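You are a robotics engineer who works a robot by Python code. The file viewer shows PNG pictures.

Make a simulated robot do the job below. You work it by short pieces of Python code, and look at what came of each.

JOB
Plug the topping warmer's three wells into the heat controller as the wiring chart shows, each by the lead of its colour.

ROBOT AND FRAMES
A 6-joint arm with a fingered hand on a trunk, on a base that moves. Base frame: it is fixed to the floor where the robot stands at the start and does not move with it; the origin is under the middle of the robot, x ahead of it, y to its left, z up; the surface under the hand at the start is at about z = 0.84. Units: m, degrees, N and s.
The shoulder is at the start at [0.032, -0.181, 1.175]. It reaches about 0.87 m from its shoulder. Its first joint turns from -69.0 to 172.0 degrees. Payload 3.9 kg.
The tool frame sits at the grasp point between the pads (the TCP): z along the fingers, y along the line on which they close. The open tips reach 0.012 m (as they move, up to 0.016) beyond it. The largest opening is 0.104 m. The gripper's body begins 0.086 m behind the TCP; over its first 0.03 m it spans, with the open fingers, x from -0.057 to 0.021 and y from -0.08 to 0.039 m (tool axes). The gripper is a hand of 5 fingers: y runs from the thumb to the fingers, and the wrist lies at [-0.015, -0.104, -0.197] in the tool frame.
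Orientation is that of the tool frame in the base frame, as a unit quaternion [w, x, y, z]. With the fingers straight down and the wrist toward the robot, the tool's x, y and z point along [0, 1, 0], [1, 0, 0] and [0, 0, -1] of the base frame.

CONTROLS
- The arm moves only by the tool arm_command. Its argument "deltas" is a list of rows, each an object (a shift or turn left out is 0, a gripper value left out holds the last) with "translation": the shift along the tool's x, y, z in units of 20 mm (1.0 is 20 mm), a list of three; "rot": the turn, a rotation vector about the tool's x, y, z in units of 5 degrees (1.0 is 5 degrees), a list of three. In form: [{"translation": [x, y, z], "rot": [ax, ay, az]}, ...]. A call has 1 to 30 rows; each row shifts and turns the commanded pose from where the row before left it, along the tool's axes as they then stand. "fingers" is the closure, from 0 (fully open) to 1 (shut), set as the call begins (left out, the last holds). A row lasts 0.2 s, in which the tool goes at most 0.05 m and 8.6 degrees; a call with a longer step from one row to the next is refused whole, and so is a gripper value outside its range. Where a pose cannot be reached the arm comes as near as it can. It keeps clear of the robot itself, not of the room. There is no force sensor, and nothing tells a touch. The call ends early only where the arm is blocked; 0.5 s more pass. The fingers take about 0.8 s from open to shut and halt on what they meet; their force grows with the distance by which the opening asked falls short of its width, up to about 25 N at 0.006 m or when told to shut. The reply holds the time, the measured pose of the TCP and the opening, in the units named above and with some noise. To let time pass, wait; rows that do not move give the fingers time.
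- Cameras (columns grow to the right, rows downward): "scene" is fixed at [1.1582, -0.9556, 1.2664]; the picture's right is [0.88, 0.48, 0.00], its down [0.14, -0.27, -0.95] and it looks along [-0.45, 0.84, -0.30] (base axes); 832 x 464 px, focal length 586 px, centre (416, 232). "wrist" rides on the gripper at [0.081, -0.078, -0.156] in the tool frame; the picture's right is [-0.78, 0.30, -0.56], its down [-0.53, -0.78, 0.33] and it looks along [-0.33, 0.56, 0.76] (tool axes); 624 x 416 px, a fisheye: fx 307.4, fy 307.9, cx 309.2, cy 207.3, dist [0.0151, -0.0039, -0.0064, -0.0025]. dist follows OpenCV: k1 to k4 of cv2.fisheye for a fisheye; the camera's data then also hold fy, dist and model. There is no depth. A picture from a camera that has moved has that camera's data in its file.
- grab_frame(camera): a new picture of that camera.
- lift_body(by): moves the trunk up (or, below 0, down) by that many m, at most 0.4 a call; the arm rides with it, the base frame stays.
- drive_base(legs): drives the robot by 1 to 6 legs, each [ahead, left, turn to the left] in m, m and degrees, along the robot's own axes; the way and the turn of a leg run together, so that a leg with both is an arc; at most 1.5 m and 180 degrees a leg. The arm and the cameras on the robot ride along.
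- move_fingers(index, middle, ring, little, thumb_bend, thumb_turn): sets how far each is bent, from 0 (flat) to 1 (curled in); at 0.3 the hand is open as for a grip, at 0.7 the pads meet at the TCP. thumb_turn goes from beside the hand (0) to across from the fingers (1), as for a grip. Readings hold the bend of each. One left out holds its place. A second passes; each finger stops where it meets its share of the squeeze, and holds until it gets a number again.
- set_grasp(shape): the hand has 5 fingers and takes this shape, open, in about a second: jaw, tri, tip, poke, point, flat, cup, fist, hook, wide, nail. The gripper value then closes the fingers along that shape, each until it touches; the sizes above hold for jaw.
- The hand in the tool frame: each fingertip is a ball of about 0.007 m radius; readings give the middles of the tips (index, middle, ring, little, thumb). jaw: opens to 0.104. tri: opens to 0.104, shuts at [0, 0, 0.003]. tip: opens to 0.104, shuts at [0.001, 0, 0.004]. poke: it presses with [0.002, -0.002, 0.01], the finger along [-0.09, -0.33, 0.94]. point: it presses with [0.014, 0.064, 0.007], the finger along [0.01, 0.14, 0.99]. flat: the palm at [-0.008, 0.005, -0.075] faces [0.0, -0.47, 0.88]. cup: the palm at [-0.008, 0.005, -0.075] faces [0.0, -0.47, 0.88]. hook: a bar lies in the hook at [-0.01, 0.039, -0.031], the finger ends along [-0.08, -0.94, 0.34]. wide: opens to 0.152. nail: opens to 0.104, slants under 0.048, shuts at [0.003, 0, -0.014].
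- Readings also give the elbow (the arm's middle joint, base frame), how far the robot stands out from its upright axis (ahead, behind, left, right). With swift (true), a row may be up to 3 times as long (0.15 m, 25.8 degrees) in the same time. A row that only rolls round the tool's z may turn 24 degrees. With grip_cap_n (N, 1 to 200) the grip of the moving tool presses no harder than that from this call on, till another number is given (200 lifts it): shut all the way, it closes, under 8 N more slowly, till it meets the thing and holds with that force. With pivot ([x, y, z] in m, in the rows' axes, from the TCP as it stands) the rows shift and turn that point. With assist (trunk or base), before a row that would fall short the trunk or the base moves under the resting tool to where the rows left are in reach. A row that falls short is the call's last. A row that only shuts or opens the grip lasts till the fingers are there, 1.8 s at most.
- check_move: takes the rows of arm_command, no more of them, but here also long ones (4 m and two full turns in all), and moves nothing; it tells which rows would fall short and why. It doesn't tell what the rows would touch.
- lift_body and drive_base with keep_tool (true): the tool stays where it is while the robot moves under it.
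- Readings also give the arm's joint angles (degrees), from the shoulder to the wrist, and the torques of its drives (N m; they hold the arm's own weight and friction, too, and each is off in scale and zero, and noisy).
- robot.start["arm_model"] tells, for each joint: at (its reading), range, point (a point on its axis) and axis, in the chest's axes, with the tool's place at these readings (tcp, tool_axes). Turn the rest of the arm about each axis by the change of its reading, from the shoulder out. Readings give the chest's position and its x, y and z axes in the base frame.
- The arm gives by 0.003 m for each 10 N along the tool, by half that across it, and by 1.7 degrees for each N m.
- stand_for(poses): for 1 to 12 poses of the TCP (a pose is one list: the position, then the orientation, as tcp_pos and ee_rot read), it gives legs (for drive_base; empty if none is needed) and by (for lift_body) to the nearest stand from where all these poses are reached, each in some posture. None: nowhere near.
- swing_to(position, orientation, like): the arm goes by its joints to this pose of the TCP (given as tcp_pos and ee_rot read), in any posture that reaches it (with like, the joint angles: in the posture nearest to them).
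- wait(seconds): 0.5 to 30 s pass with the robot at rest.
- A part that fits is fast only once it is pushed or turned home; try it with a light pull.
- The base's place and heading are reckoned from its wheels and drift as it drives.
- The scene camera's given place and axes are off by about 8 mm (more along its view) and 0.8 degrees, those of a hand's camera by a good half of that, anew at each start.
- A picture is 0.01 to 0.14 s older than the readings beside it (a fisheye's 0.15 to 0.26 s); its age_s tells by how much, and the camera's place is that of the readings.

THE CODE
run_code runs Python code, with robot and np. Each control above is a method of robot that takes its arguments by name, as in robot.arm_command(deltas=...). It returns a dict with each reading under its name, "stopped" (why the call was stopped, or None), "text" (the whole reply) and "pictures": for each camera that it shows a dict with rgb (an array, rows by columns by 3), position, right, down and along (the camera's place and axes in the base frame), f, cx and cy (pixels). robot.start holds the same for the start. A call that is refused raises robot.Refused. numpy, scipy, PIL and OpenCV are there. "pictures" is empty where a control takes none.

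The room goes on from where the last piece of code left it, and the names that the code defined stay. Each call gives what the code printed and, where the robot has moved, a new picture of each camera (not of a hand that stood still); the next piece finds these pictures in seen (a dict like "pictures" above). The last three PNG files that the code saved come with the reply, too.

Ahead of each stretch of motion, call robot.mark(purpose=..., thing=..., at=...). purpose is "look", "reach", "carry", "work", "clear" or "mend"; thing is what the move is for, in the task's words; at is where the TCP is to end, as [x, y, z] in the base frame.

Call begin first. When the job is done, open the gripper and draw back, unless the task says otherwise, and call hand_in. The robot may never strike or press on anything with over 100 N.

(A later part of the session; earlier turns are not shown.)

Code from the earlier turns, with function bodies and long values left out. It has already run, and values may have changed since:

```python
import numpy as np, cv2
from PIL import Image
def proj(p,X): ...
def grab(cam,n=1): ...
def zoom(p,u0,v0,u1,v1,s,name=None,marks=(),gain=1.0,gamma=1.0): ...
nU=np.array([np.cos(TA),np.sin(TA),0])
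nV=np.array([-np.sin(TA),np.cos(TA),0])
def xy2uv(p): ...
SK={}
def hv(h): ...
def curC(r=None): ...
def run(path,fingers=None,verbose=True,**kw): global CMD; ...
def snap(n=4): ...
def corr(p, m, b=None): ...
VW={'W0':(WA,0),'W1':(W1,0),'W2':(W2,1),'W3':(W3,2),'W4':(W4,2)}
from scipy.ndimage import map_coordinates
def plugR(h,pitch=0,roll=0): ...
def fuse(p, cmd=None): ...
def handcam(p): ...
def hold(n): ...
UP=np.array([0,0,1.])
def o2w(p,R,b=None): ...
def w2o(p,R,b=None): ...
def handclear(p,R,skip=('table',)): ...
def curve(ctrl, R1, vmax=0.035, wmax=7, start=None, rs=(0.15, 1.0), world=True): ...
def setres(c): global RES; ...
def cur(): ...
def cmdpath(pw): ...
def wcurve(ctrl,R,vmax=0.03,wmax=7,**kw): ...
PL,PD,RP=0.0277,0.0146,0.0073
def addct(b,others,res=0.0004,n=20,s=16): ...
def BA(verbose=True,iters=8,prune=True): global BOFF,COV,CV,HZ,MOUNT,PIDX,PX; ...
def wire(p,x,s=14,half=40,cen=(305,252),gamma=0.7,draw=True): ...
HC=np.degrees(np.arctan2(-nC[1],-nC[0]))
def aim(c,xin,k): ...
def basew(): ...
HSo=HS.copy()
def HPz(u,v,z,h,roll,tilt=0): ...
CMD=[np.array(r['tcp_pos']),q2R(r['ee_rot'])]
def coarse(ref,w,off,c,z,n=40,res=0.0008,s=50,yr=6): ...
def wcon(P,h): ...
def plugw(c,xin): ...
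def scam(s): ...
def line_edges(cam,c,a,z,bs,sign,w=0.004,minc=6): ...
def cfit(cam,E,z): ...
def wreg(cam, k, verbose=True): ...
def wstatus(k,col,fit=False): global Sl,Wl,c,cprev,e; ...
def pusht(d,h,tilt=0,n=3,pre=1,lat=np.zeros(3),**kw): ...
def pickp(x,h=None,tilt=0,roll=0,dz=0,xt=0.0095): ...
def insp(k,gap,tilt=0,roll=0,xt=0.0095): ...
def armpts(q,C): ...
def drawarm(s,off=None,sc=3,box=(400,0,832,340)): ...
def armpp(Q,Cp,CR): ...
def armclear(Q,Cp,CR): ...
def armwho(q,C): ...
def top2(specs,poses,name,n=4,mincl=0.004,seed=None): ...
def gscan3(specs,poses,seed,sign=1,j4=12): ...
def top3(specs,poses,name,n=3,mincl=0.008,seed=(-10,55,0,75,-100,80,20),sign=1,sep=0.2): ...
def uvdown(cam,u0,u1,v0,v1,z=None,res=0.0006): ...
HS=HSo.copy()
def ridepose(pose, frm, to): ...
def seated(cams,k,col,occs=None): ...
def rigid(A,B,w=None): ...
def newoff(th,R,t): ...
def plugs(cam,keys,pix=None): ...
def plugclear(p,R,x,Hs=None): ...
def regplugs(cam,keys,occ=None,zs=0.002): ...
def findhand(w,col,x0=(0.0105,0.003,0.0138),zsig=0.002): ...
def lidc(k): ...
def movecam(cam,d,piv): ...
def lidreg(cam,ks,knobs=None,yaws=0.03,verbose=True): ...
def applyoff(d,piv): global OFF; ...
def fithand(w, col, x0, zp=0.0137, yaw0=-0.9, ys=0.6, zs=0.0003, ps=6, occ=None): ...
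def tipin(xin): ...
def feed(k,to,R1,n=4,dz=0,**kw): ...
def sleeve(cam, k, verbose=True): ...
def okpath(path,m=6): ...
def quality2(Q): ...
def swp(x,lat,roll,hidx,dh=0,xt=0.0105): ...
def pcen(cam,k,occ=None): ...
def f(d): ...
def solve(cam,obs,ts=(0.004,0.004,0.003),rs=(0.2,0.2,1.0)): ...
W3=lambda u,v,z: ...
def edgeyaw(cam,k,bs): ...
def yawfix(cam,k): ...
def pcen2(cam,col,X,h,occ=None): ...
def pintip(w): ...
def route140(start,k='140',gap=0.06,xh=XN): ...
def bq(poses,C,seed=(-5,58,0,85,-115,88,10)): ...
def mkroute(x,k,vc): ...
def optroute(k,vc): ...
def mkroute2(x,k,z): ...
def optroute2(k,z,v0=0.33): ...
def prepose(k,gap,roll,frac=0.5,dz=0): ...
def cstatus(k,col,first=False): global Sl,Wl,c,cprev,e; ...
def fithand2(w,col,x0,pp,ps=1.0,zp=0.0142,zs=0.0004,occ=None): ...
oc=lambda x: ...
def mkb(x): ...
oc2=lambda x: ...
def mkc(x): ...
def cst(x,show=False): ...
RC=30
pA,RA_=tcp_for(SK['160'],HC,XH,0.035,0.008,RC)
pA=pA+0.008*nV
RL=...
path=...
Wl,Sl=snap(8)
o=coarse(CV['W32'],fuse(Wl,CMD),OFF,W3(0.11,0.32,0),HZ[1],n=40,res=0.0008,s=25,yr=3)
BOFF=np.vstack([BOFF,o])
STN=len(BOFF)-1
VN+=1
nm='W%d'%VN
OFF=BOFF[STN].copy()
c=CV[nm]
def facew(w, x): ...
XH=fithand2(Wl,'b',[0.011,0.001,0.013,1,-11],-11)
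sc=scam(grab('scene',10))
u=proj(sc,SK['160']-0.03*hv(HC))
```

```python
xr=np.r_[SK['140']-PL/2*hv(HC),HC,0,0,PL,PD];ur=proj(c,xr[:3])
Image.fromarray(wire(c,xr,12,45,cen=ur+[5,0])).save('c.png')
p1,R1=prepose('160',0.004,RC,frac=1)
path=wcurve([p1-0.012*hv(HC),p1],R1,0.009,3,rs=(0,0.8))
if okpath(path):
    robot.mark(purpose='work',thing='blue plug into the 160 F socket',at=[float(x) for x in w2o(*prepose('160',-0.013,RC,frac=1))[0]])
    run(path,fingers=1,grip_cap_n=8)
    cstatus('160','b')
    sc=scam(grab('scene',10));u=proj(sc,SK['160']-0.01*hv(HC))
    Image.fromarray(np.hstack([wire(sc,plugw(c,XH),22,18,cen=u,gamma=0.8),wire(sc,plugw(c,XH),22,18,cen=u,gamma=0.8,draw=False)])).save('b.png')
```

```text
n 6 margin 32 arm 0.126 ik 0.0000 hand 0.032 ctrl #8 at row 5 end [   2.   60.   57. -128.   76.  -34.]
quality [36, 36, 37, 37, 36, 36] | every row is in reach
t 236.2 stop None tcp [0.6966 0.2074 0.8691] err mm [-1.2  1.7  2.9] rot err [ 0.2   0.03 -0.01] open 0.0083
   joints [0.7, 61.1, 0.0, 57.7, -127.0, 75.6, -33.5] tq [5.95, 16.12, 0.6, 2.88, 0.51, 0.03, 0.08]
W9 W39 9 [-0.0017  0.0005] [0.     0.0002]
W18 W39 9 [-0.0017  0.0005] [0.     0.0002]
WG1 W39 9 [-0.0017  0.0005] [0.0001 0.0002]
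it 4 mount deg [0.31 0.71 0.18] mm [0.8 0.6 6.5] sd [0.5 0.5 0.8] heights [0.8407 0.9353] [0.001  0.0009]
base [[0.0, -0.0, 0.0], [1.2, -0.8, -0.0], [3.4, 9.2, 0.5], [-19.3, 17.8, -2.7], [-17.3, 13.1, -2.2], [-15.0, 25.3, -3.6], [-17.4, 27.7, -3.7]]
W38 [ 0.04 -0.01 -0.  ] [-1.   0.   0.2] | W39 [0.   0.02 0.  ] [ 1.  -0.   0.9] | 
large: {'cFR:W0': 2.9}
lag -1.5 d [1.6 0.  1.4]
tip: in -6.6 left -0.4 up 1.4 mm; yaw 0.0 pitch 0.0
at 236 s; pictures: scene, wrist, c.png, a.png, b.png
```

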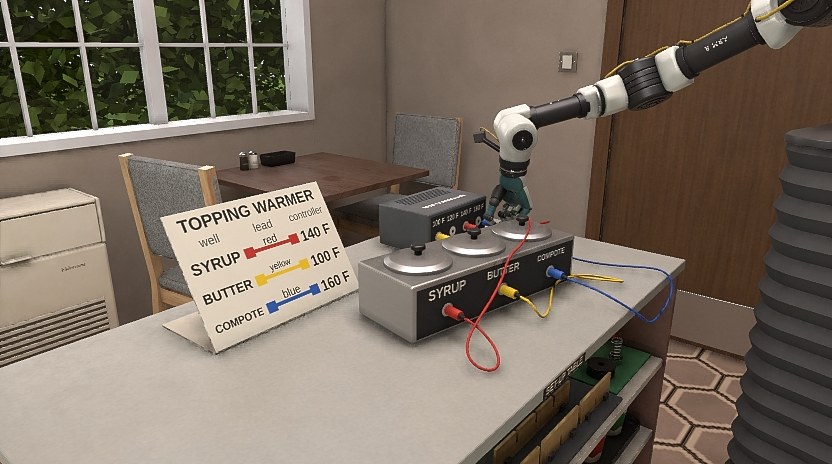

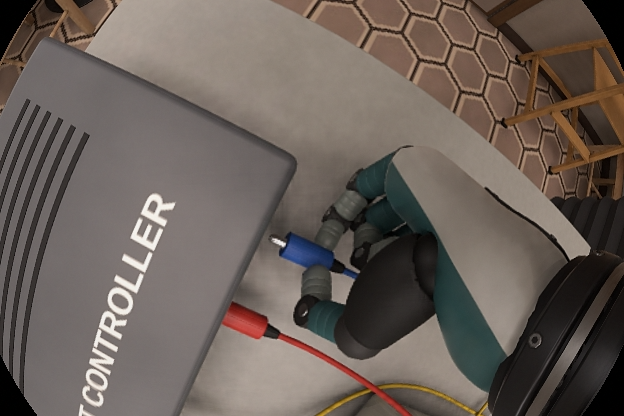

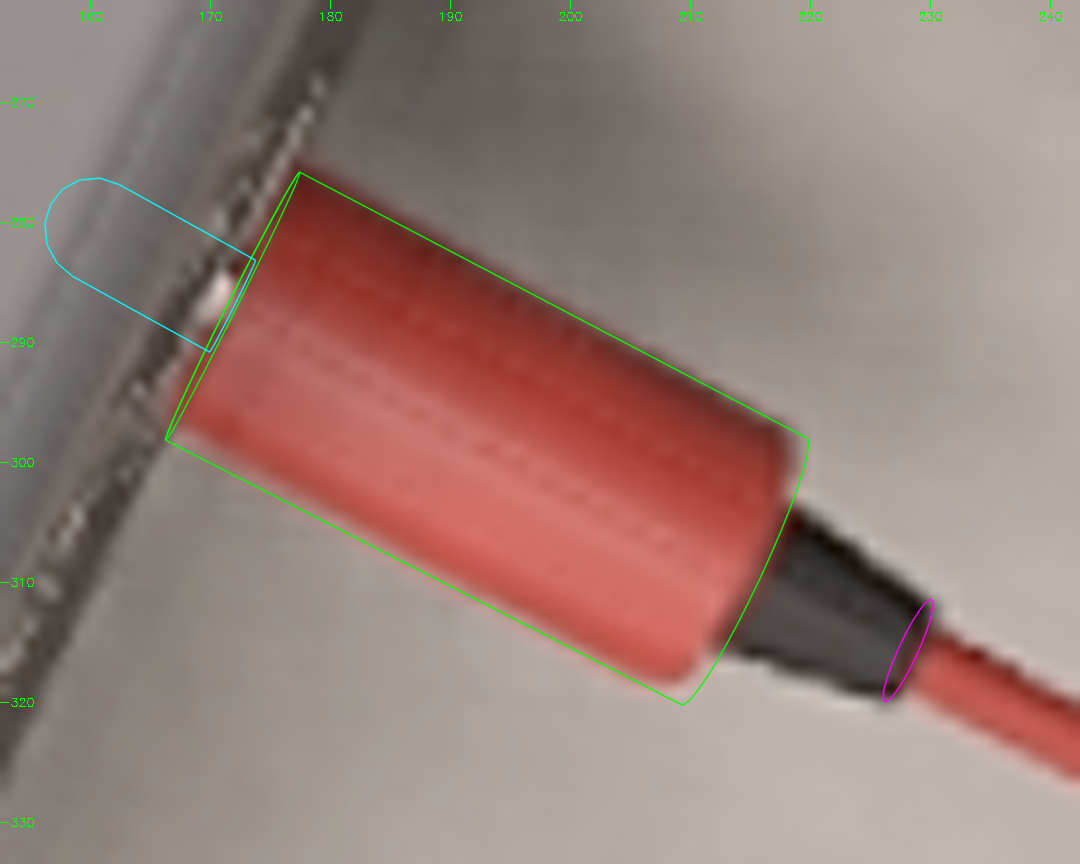

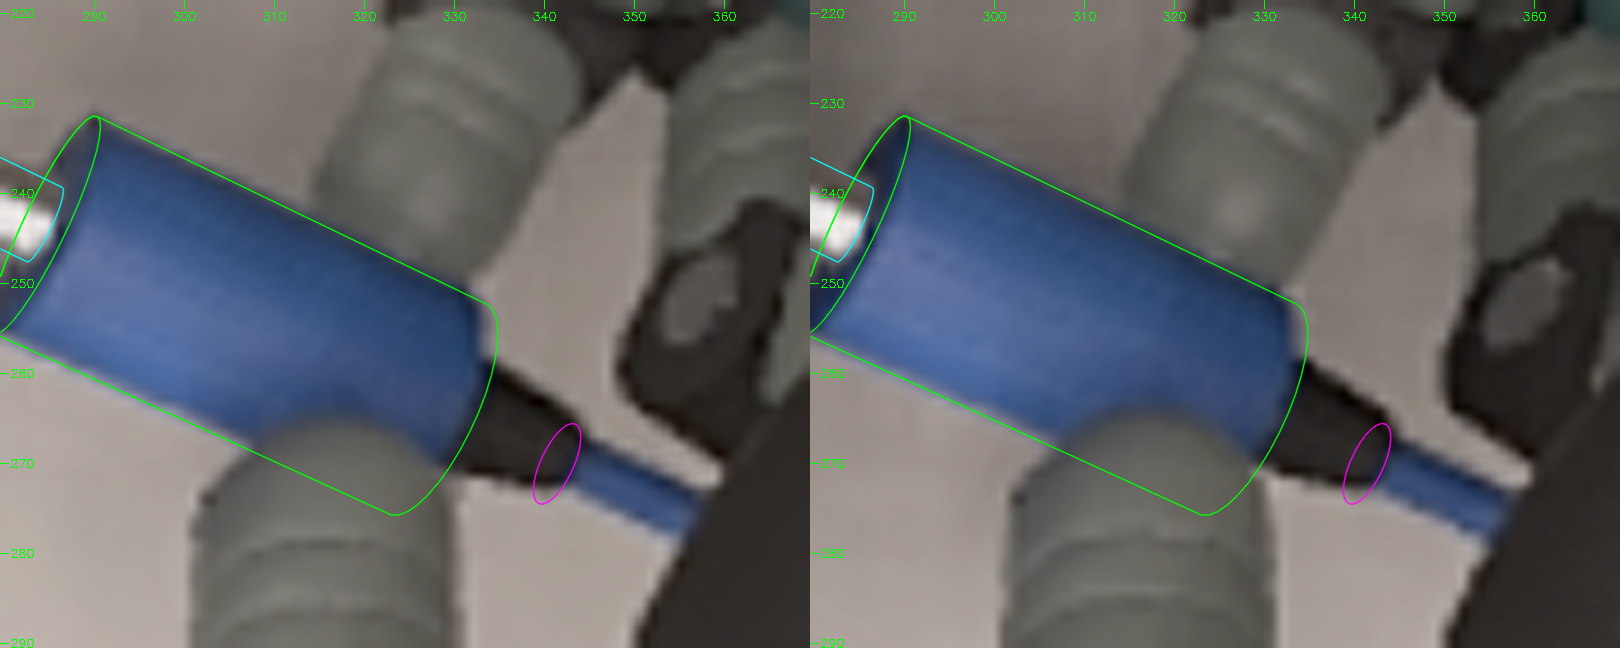

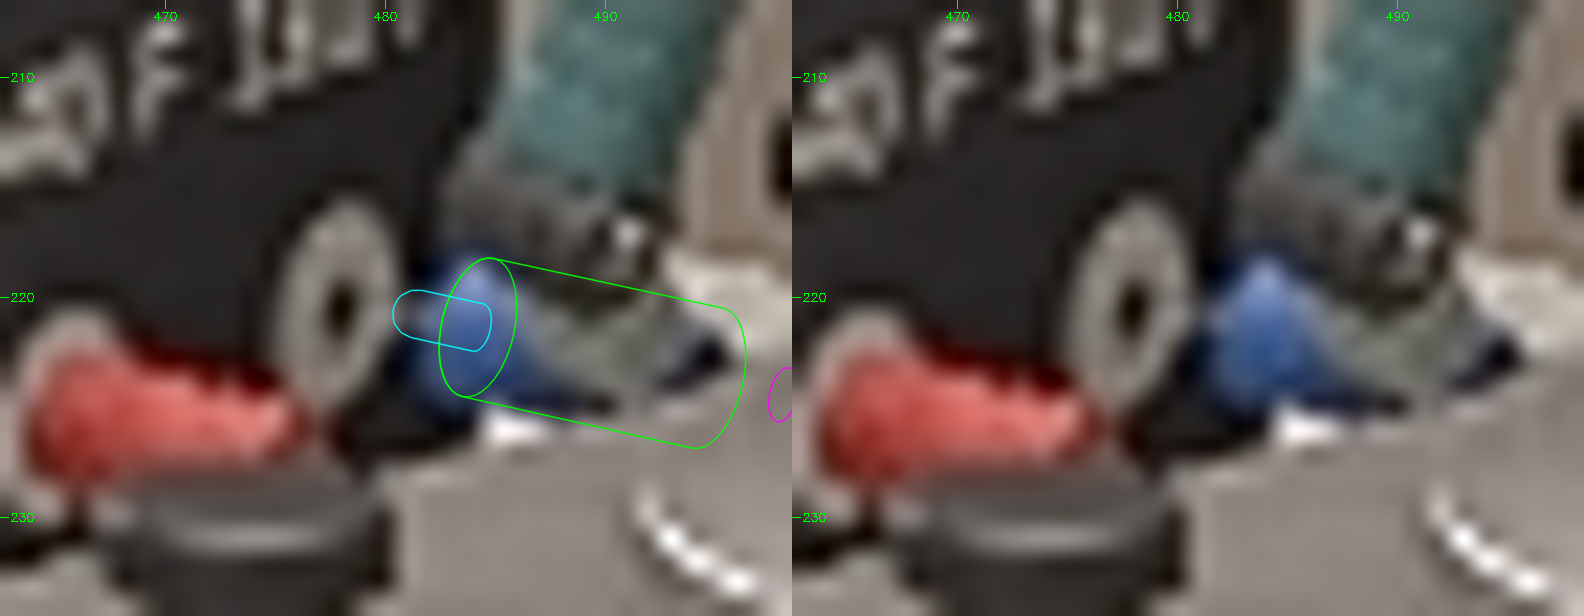

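```python
setres(c);R1=prepose('160',0,RC,frac=1)[1]
feed('160',0.0045,R1,n=5,dz=0.0002,fingers=1,grip_cap_n=10)
def show160():
    global sc
    cstatus('160','b');sleeve(c,'160');sc=scam(grab('scene',10));u=proj(sc,SK['160']-0.01*hv(HC))
    Image.fromarray(np.hstack([wire(sc,plugw(c,XH),22,18,cen=u,gamma=0.8),wire(sc,plugw(c,XH),22,18,cen=u,gamma=0.8,draw=False)])).save('b.png')
show160()
```

```text
RES [-0.1  1.7  2.2] rot [ 0.18 -0.01  0.02]
t 237.9 stop None tcp [0.687  0.2093 0.8671] err mm [0.3 2.7 2.1] rot err [ 0.06 -0.21 -0.05] open 0.0076
   joints [3.7, 60.0, 0.0, 53.8, -128.5, 75.6, -36.5] tq [8.2, 19.26, 0.55, 1.99, -0.03, -0.95, 0.06]
W9 W40 8 [-0.0001  0.0009] [0.     0.0001]
W18 W40 8 [-0.0001  0.0009] [0.     0.0001]
WG1 W40 8 [-0.0001  0.0008] [0.     0.0001]
it 4 mount deg [0.31 0.71 0.18] mm [0.8 0.5 6.4] sd [0.5 0.5 0.8] heights [0.8408 0.9354] [0.001  0.0009]
base [[0.0, -0.0, 0.0], [1.2, -0.8, -0.0], [3.4, 9.2, 0.5], [-19.3, 17.9, -2.7], [-17.3, 13.1, -2.2], [-15.0, 25.3, -3.6], [-17.3, 27.5, -3.7]]
W39 [ 0.    0.02 -0.  ] [0.9 0.1 0.8] | W40 [0.03 0.01 0.01] [ 0.1 -0.3  0.6] | 
large: {'cFR:W0': 2.9}
lag -0.2 d [ 0.2  0.1 -0.6]
tip: in 4.2 left -0.0 up -0.5 mm; yaw -0.1 pitch -0.2
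160 sleeve end 43.5 mm lat -2.5 (contrast 83)
at 238 s; pictures: scene, wrist, a.png, b.png
```

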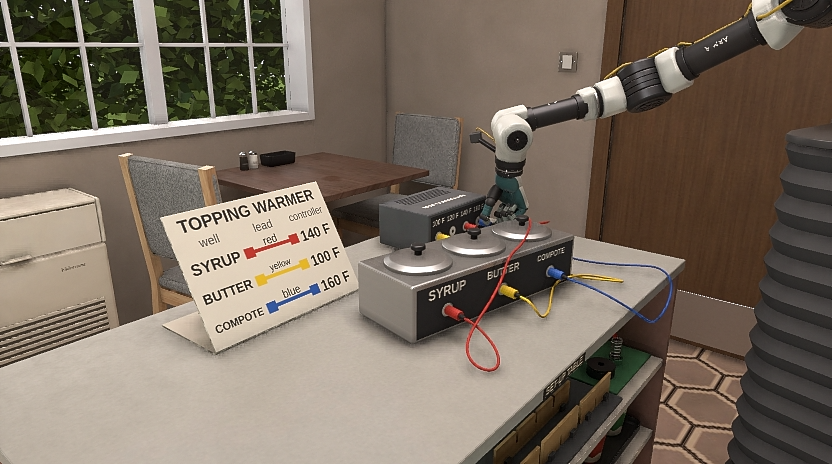

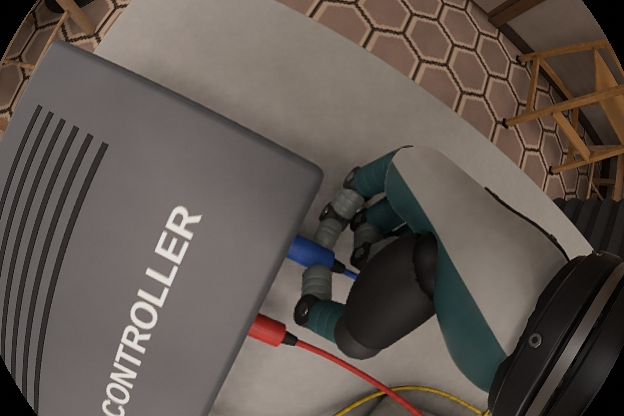

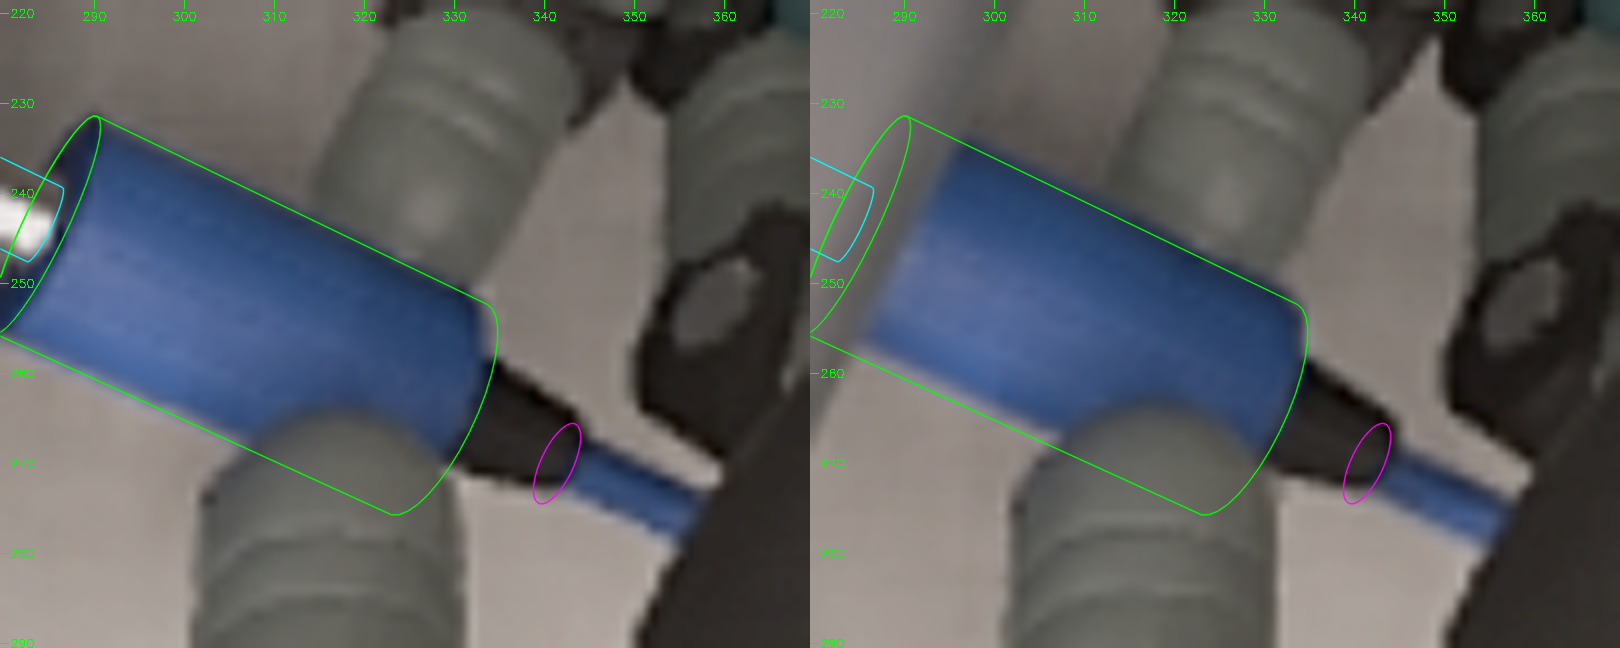

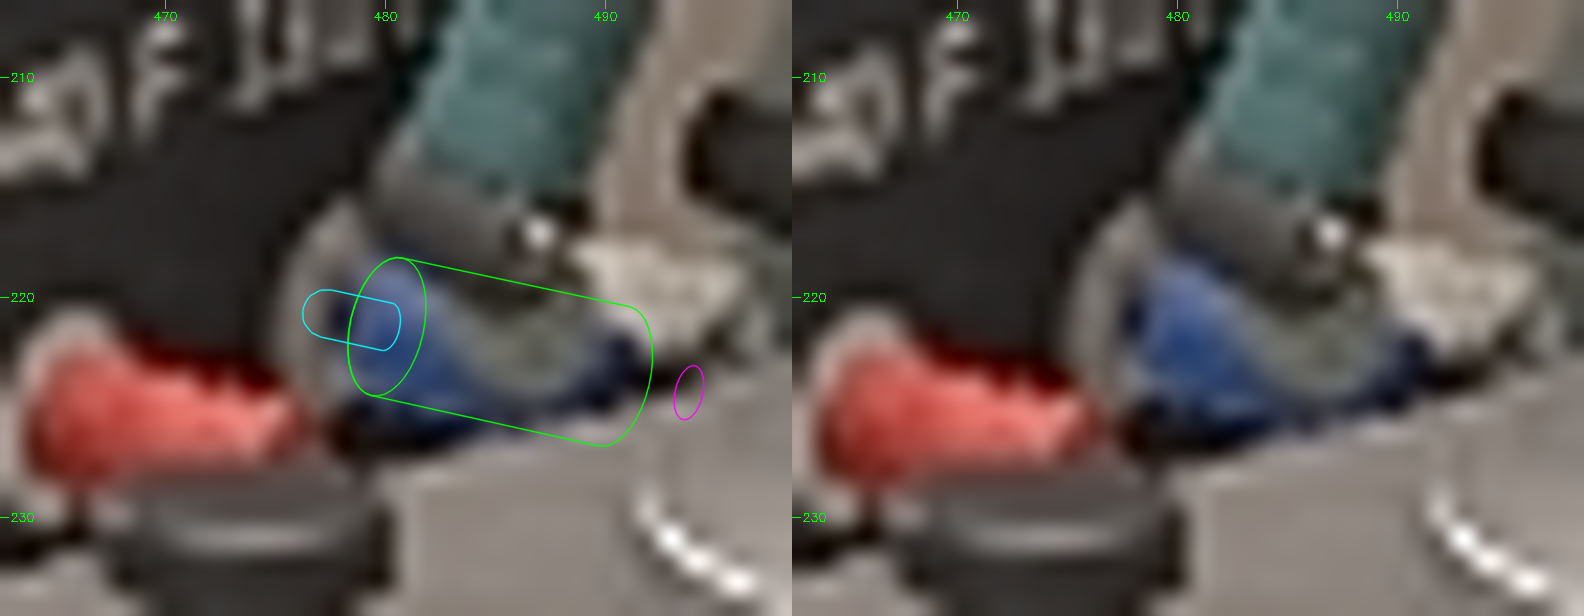

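```python
pusht(0.0065,HC,0,pre=1,fingers=1,grip_cap_n=16)
show160()
```

```text
t 239.2 stop None tcp [0.6838 0.2077 0.8671] err mm [3.5 0.4 2.1] rot err [ 0.06 -0.21 -0.05] open 0.0081
   joints [4.8, 59.7, 0.0, 52.3, -129.0, 75.4, -37.6] tq [8.22, 21.47, 0.27, 1.26, -0.76, -1.64, 0.31]
W9 W41 8 [-0.0012  0.0003] [0.0001 0.0002]
W18 W41 8 [-0.0012  0.0003] [0.     0.0002]
WG1 W41 8 [-0.0012  0.0003] [0.0001 0.0002]
it 4 mount deg [0.31 0.71 0.18] mm [0.9 0.5 6.4] sd [0.5 0.5 0.8] heights [0.8408 0.9354] [0.001  0.0009]
base [[0.0, -0.0, 0.0], [1.2, -0.8, -0.0], [3.4, 9.3, 0.5], [-19.3, 18.0, -2.7], [-17.2, 13.1, -2.2], [-15.0, 25.4, -3.6], [-16.9, 27.7, -3.7]]
W40 [0.03 0.   0.01] [-0.3 -0.4  0.5] | W41 [ 0.01  0.02 -0.01] [1.  0.1 1. ] | 
large: {'cFR:W0': 2.9}
lag -3.4 d [ 3.3 -0.7 -0. ]
tip: in 7.2 left 0.1 up 0.0 mm; yaw -0.1 pitch -0.2
160 sleeve end 42.0 mm lat 1.7 (contrast 83)
at 239 s; pictures: scene, wrist, a.png, b.png
```

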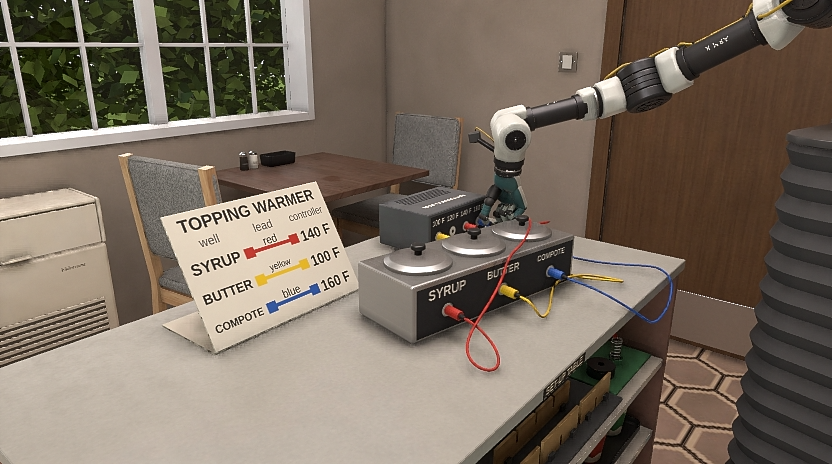

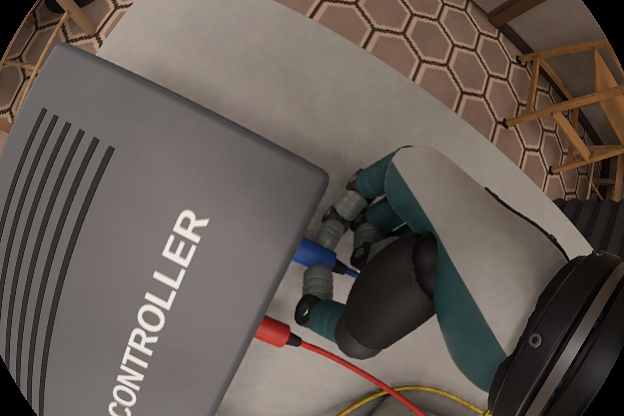

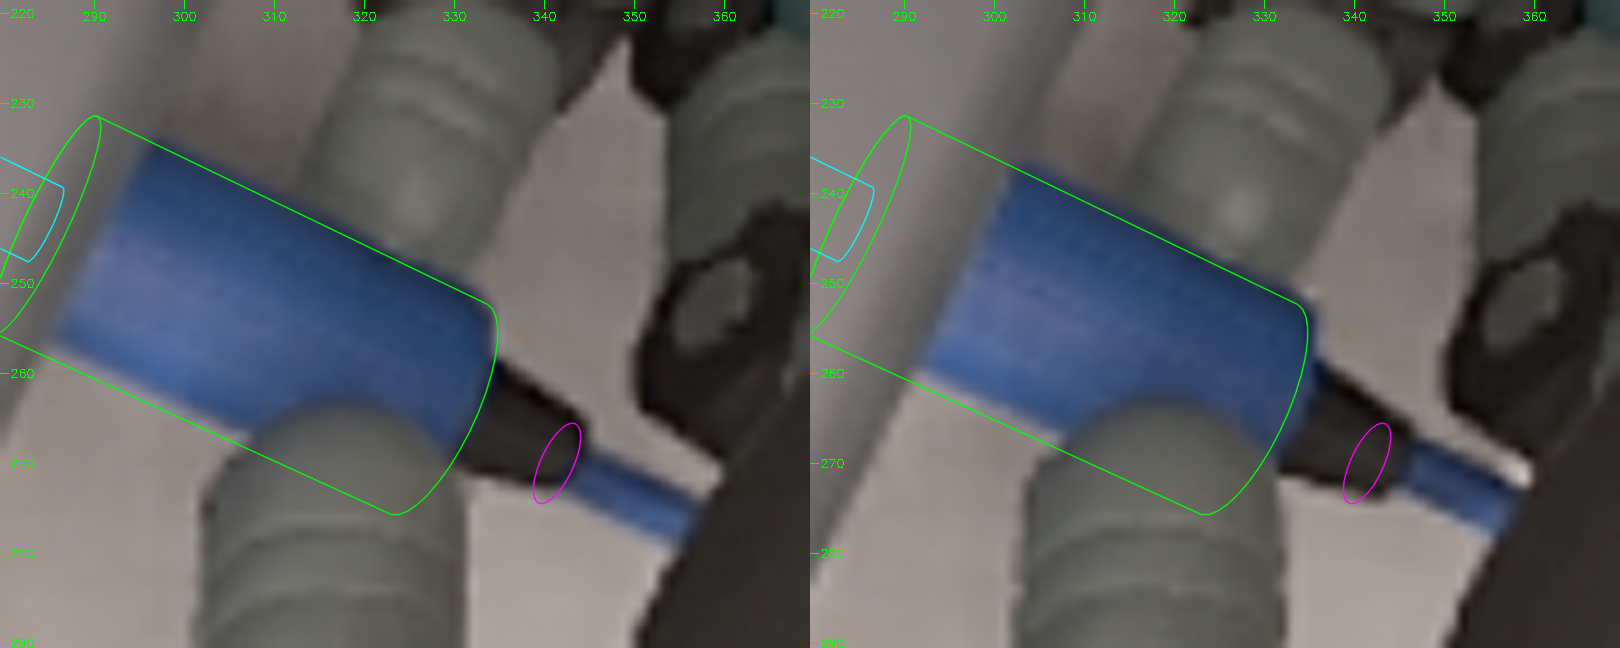

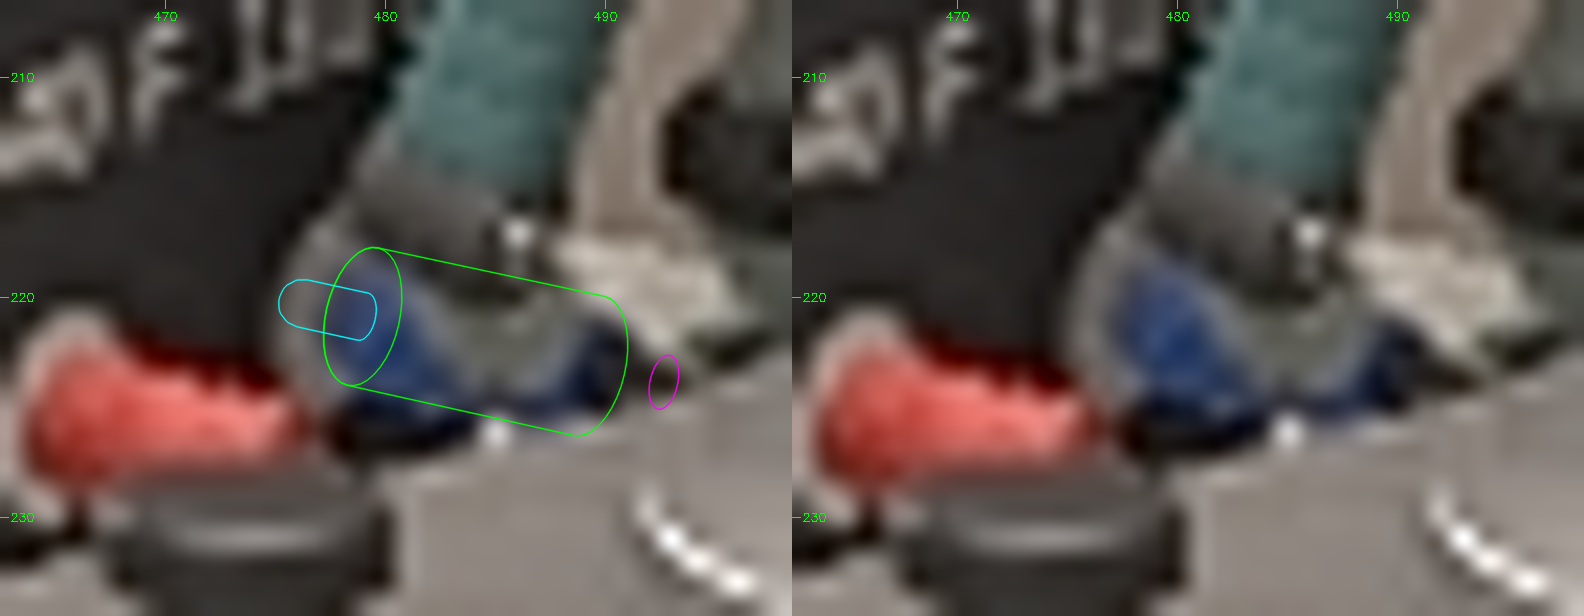

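```python
pusht(0.009,HC,0,pre=1,fingers=1,grip_cap_n=22)
show160();sleeve(c,'140')
```

```text
t 240.5 stop None tcp [0.6768 0.2086 0.8672] err mm [5.5 0.2 2.2] rot err [ 0.05 -0.24 -0.16] open 0.0081
   joints [7.4, 59.0, 0.0, 49.0, -130.2, 75.2, -40.0] tq [9.9, 24.19, 0.51, 1.0, -1.84, -2.78, 0.4]
W9 W42 7 [-0.002   0.0005] [0.     0.0001]
W18 W42 7 [-0.0019  0.0005] [0.     0.0001]
WG1 W42 7 [-0.002   0.0005] [0.     0.0001]
it 4 mount deg [0.31 0.71 0.18] mm [0.9 0.5 6.3] sd [0.5 0.5 0.8] heights [0.8408 0.9354] [0.001  0.0009]
base [[0.0, -0.0, 0.0], [1.2, -0.7, -0.0], [3.4, 9.4, 0.5], [-19.2, 18.0, -2.7], [-17.2, 13.1, -2.2], [-15.0, 25.4, -3.6], [-16.5, 27.7, -3.7]]
W41 [ 0.01  0.02 -0.02] [0.6 0.2 1. ] | W42 [0.03 0.01 0.04] [ 1.6 -0.2  0.4] | 
large: {'cFR:W0': 2.9}
lag -5.4 d [ 5.2 -1.4 -0.6]
tip: in 13.7 left 0.3 up -0.6 mm; yaw -0.1 pitch -0.2
160 sleeve end 37.1 mm lat 1.1 (contrast 72)
140 sleeve end 36.7 mm lat -2.2 (contrast 146)
at 240 s; pictures: scene, wrist, a.png, b.png
```

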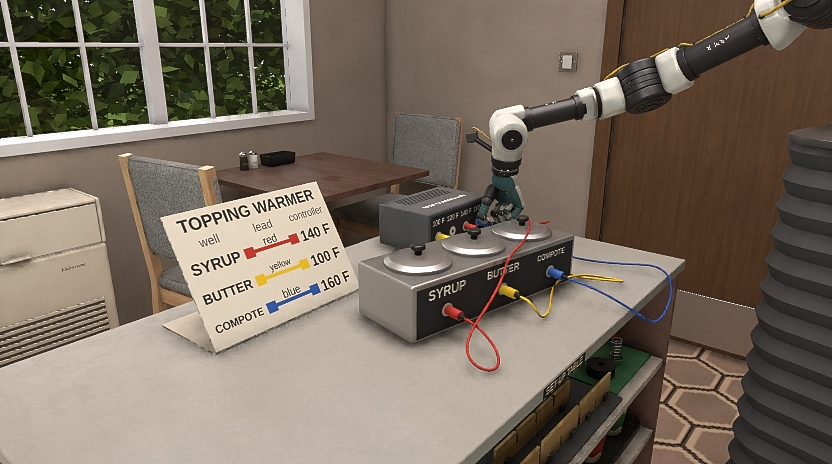

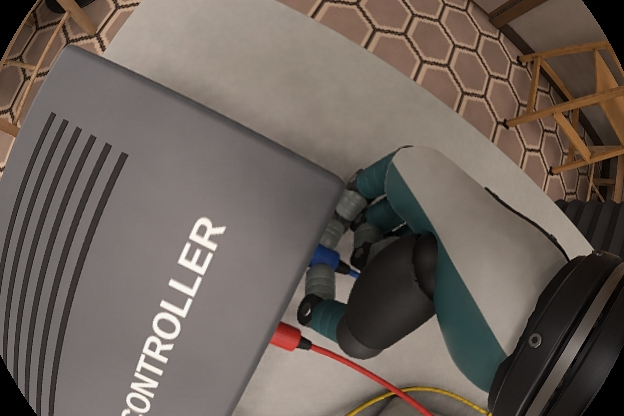

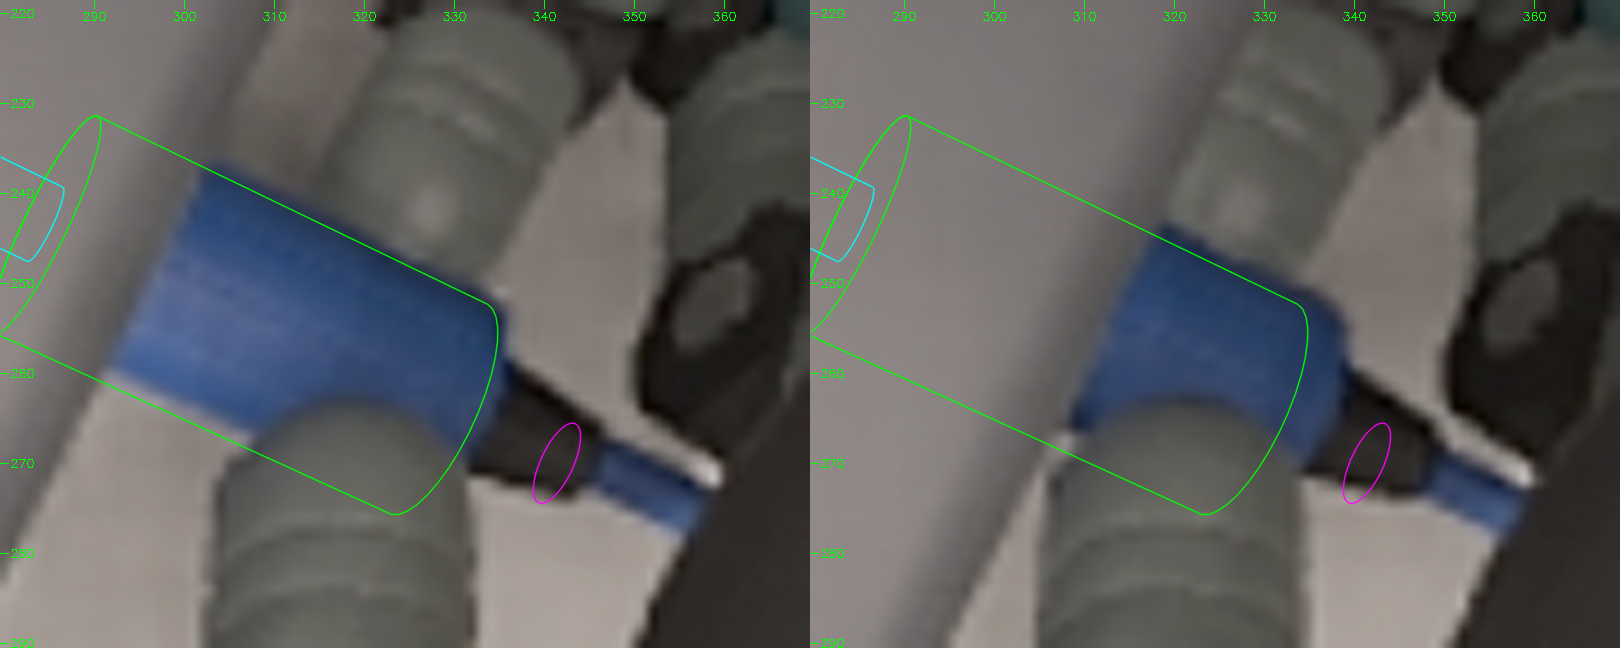

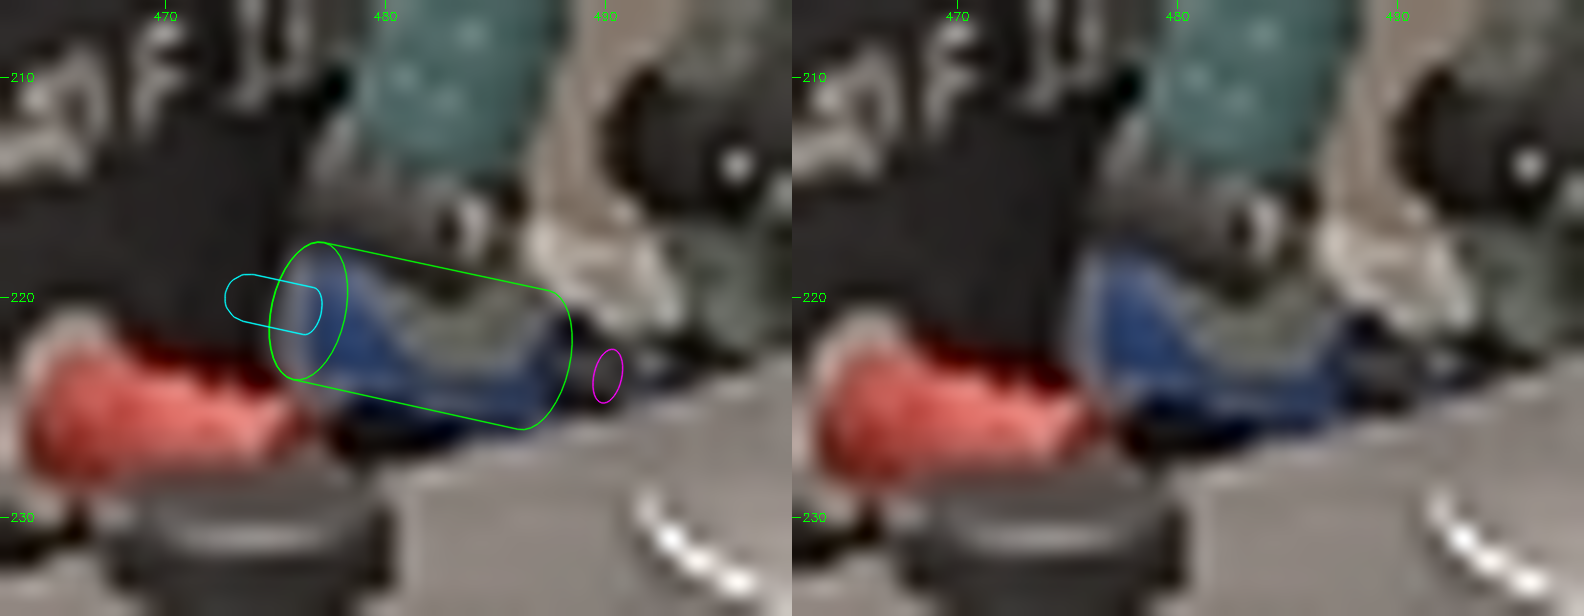

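```python
pusht(0.0015,HC,0,n=1,pre=0,fingers=1,grip_cap_n=22)
cstatus('160','b');sleeve(c,'160');sleeve(c,'140')
robot.mark(purpose='work',thing='light pull on the blue plug in the 160 F socket',at=[float(x) for x in w2o(cur()[0]-0.0125*hv(HC),cur()[1])[0]])
pusht(-0.0125,HC,0,n=3,pre=0,fingers=1,grip_cap_n=10)
show160();sleeve(c,'140')
```

```text
t 241.0 stop None tcp [0.675  0.2094 0.8663] err mm [5.1 0.8 1.3] rot err [ 0.04 -0.27 -0.27] open 0.0082
   joints [8.0, 58.8, 0.0, 48.3, -130.6, 75.3, -40.4] tq [9.97, 23.52, 1.19, 1.23, -1.47, -2.93, 0.3]
W9 W43 7 [-0.0016  0.0011] [0.     0.0002]
W18 W43 7 [-0.0016  0.0011] [0.     0.0002]
WG1 W43 7 [-0.0016  0.001 ] [0.     0.0002]
it 4 mount deg [0.31 0.71 0.18] mm [0.9 0.4 6.3] sd [0.5 0.5 0.8] heights [0.8409 0.9354] [0.001  0.0009]
base [[0.0, -0.0, 0.0], [1.2, -0.7, -0.0], [3.4, 9.4, 0.5], [-19.2, 18.1, -2.7], [-17.1, 13.1, -2.2], [-15.0, 25.5, -3.6], [-16.1, 27.6, -3.7]]
W42 [0.03 0.01 0.03] [ 1.3 -0.1  0.3] | W43 [0.02 0.02 0.03] [ 1.4 -0.5  0.9] | 
large: {'cFR:W0': 2.9}
lag -5.2 d [ 5.1 -1.2 -0.8]
tip: in 15.1 left 0.1 up -0.8 mm; yaw -0.2 pitch -0.2
160 sleeve end 36.6 mm lat -3.4 (contrast 107)
140 sleeve end 36.9 mm lat -2.2 (contrast 176)
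t 242.0 stop None tcp [0.678  0.2098 0.8672] err mm [-4.3  2.7  2.2] rot err [0.22 0.06 0.1 ] open 0.008
   joints [5.0, 59.9, 0.0, 52.3, -129.3, 75.4, -37.5] tq [6.16, 14.71, 0.86, 3.29, 0.89, 0.58, -0.1]
W9 W44 8 [ 0.003  -0.0003] [0.0001 0.0001]
W18 W44 8 [ 0.003  -0.0003] [0.0001 0.0001]
WG1 W44 8 [ 0.003  -0.0003] [0.0001 0.0002]
it 4 mount deg [0.31 0.71 0.17] mm [1.  0.4 6.2] sd [0.5 0.5 0.8] heights [0.8409 0.9354] [0.001  0.0009]
base [[0.0, -0.0, 0.0], [1.2, -0.7, -0.0], [3.4, 9.5, 0.5], [-19.2, 18.1, -2.7], [-17.1, 13.2, -2.2], [-15.0, 25.5, -3.6], [-16.6, 27.7, -3.7]]
W43 [0.02 0.02 0.05] [ 1.7 -0.5  0.9] | W44 [ 0.01 -0.01 -0.1 ] [-2.5  0.4  0.7] | 
large: {'cFR:W0': 2.9}
lag 5.1 d [-5.   0.7 -0.2]
tip: in 13.1 left 0.2 up -0.1 mm; yaw -0.1 pitch 0.1
160 sleeve end 37.2 mm lat -2.8 (contrast 94)
140 sleeve end 37.9 mm lat 0.5 (contrast 159)
at 242 s; pictures: scene, wrist, a.png, b.png
```

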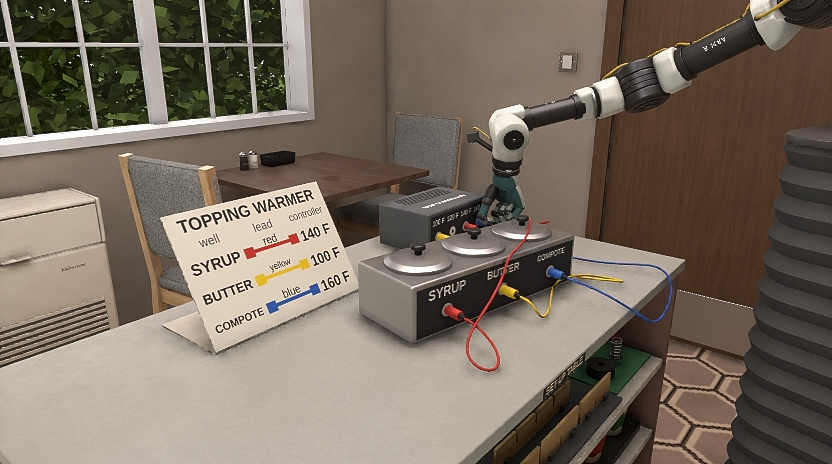

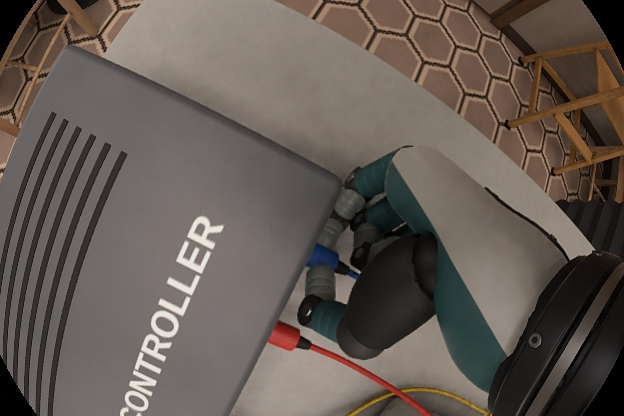

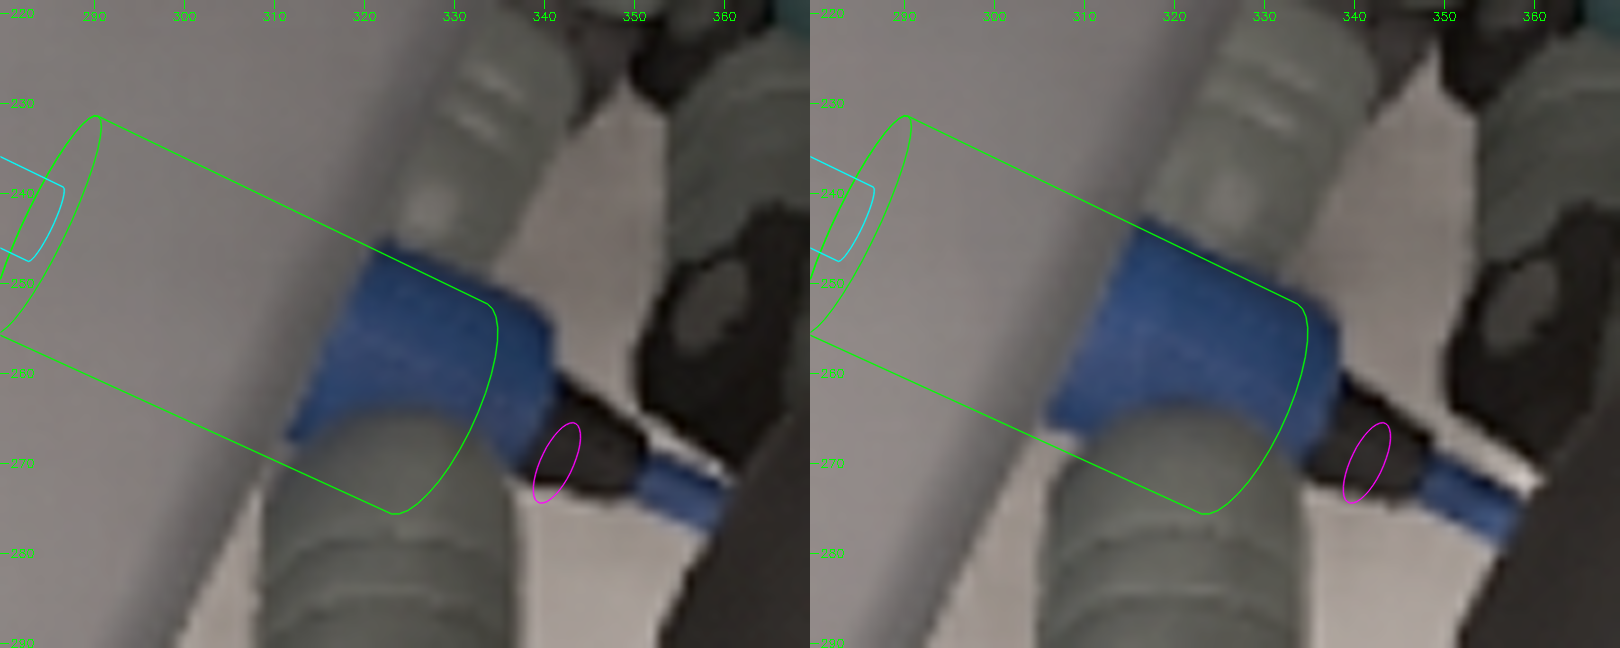

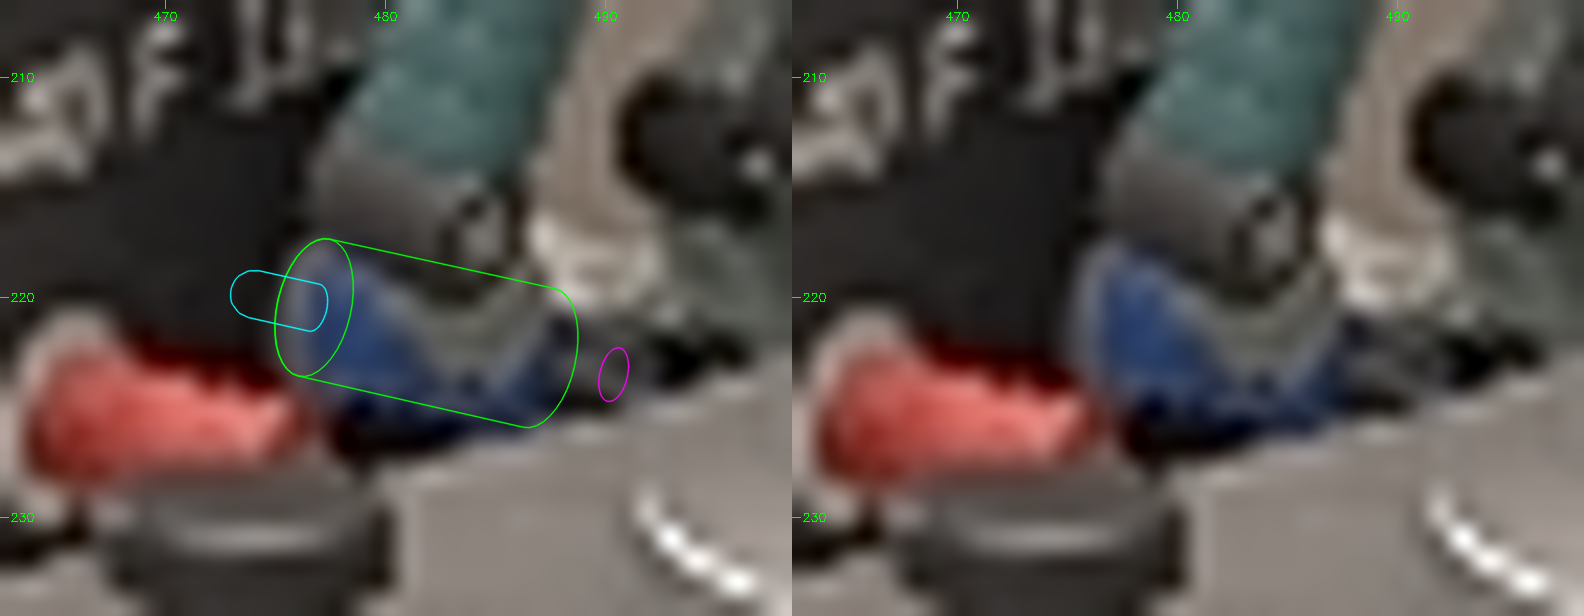

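```python
HS[:11]=HSo[:11];a,R0=cur()
best=None
for spec in[(0.33,0.33,1.05,160,35,12),(0.33,0.30,1.05,160,35,12),(0.33,0.30,1.05,165,35,5),(0.33,0.32,1.04,165,30,5),(0.33,0.28,1.06,165,38,10),(0.31,0.32,1.05,169,35,10)]:
    Hf=HPz(*spec);pw=curve([a-0.05*R0[:,2],a-0.05*R0[:,2]+0.07*UP+0.02*nU-0.02*nV,Hf[0]],Hf[1],0.035,7,start=(a-0.006*R0[:,2],R0),rs=(0.25,1))
    m,Q=bq(pw,o2w(*curC()),(0,62,0,65,-122,80,-25));print(spec,m.round(),round(handclear(*Hf)[0],3),handclear(*Hf)[1])
    if best is None or m.min()>best[0]: best=(m.min(),pw,Hf)
_,pw,Hf=best;path=hold(2)+cmdpath([(a-0.006*R0[:,2],R0)]+pw);okpath(path)
```

```text
(0.33, 0.33, 1.05, 160, 35, 12) [ 34.  30.  21. -13. -36. -42. -41. -69. -68.] 0.125 warmer
(0.33, 0.3, 1.05, 160, 35, 12) [ 34.  30.  22.  10. -18. -30.   8.  15.  18.] 0.109 lid2
(0.33, 0.3, 1.05, 165, 35, 5) [ 34.  30.  21.   9. -19. -45. -20. -11.   9.] 0.11 lid2
(0.33, 0.32, 1.04, 165, 30, 5) [ 34.  30.  23.  15.   6. -14.   2.   8.  11.] 0.113 warmer
(0.33, 0.28, 1.06, 165, 38, 10) [ 34.  30.  23.  11. -65. -34. -20.   4.  15.  18.] 0.11 lid2
(0.31, 0.32, 1.05, 169, 35, 10) [ 34.  30.  22.   5. -69. -74. -42. -42. -40.] 0.122 warmer
n 12 margin 23 arm 0.121 ik 0.0000 hand 0.019 ctrl #8 at row 0 end [  -5.   81.   90. -104.   92.   -7.]
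quality [34, 34, 36, 35, 31, 24, 17, 10, 5, 8, 11, 13] | every row is in reach
at 242 s; pictures: scene, wrist
```

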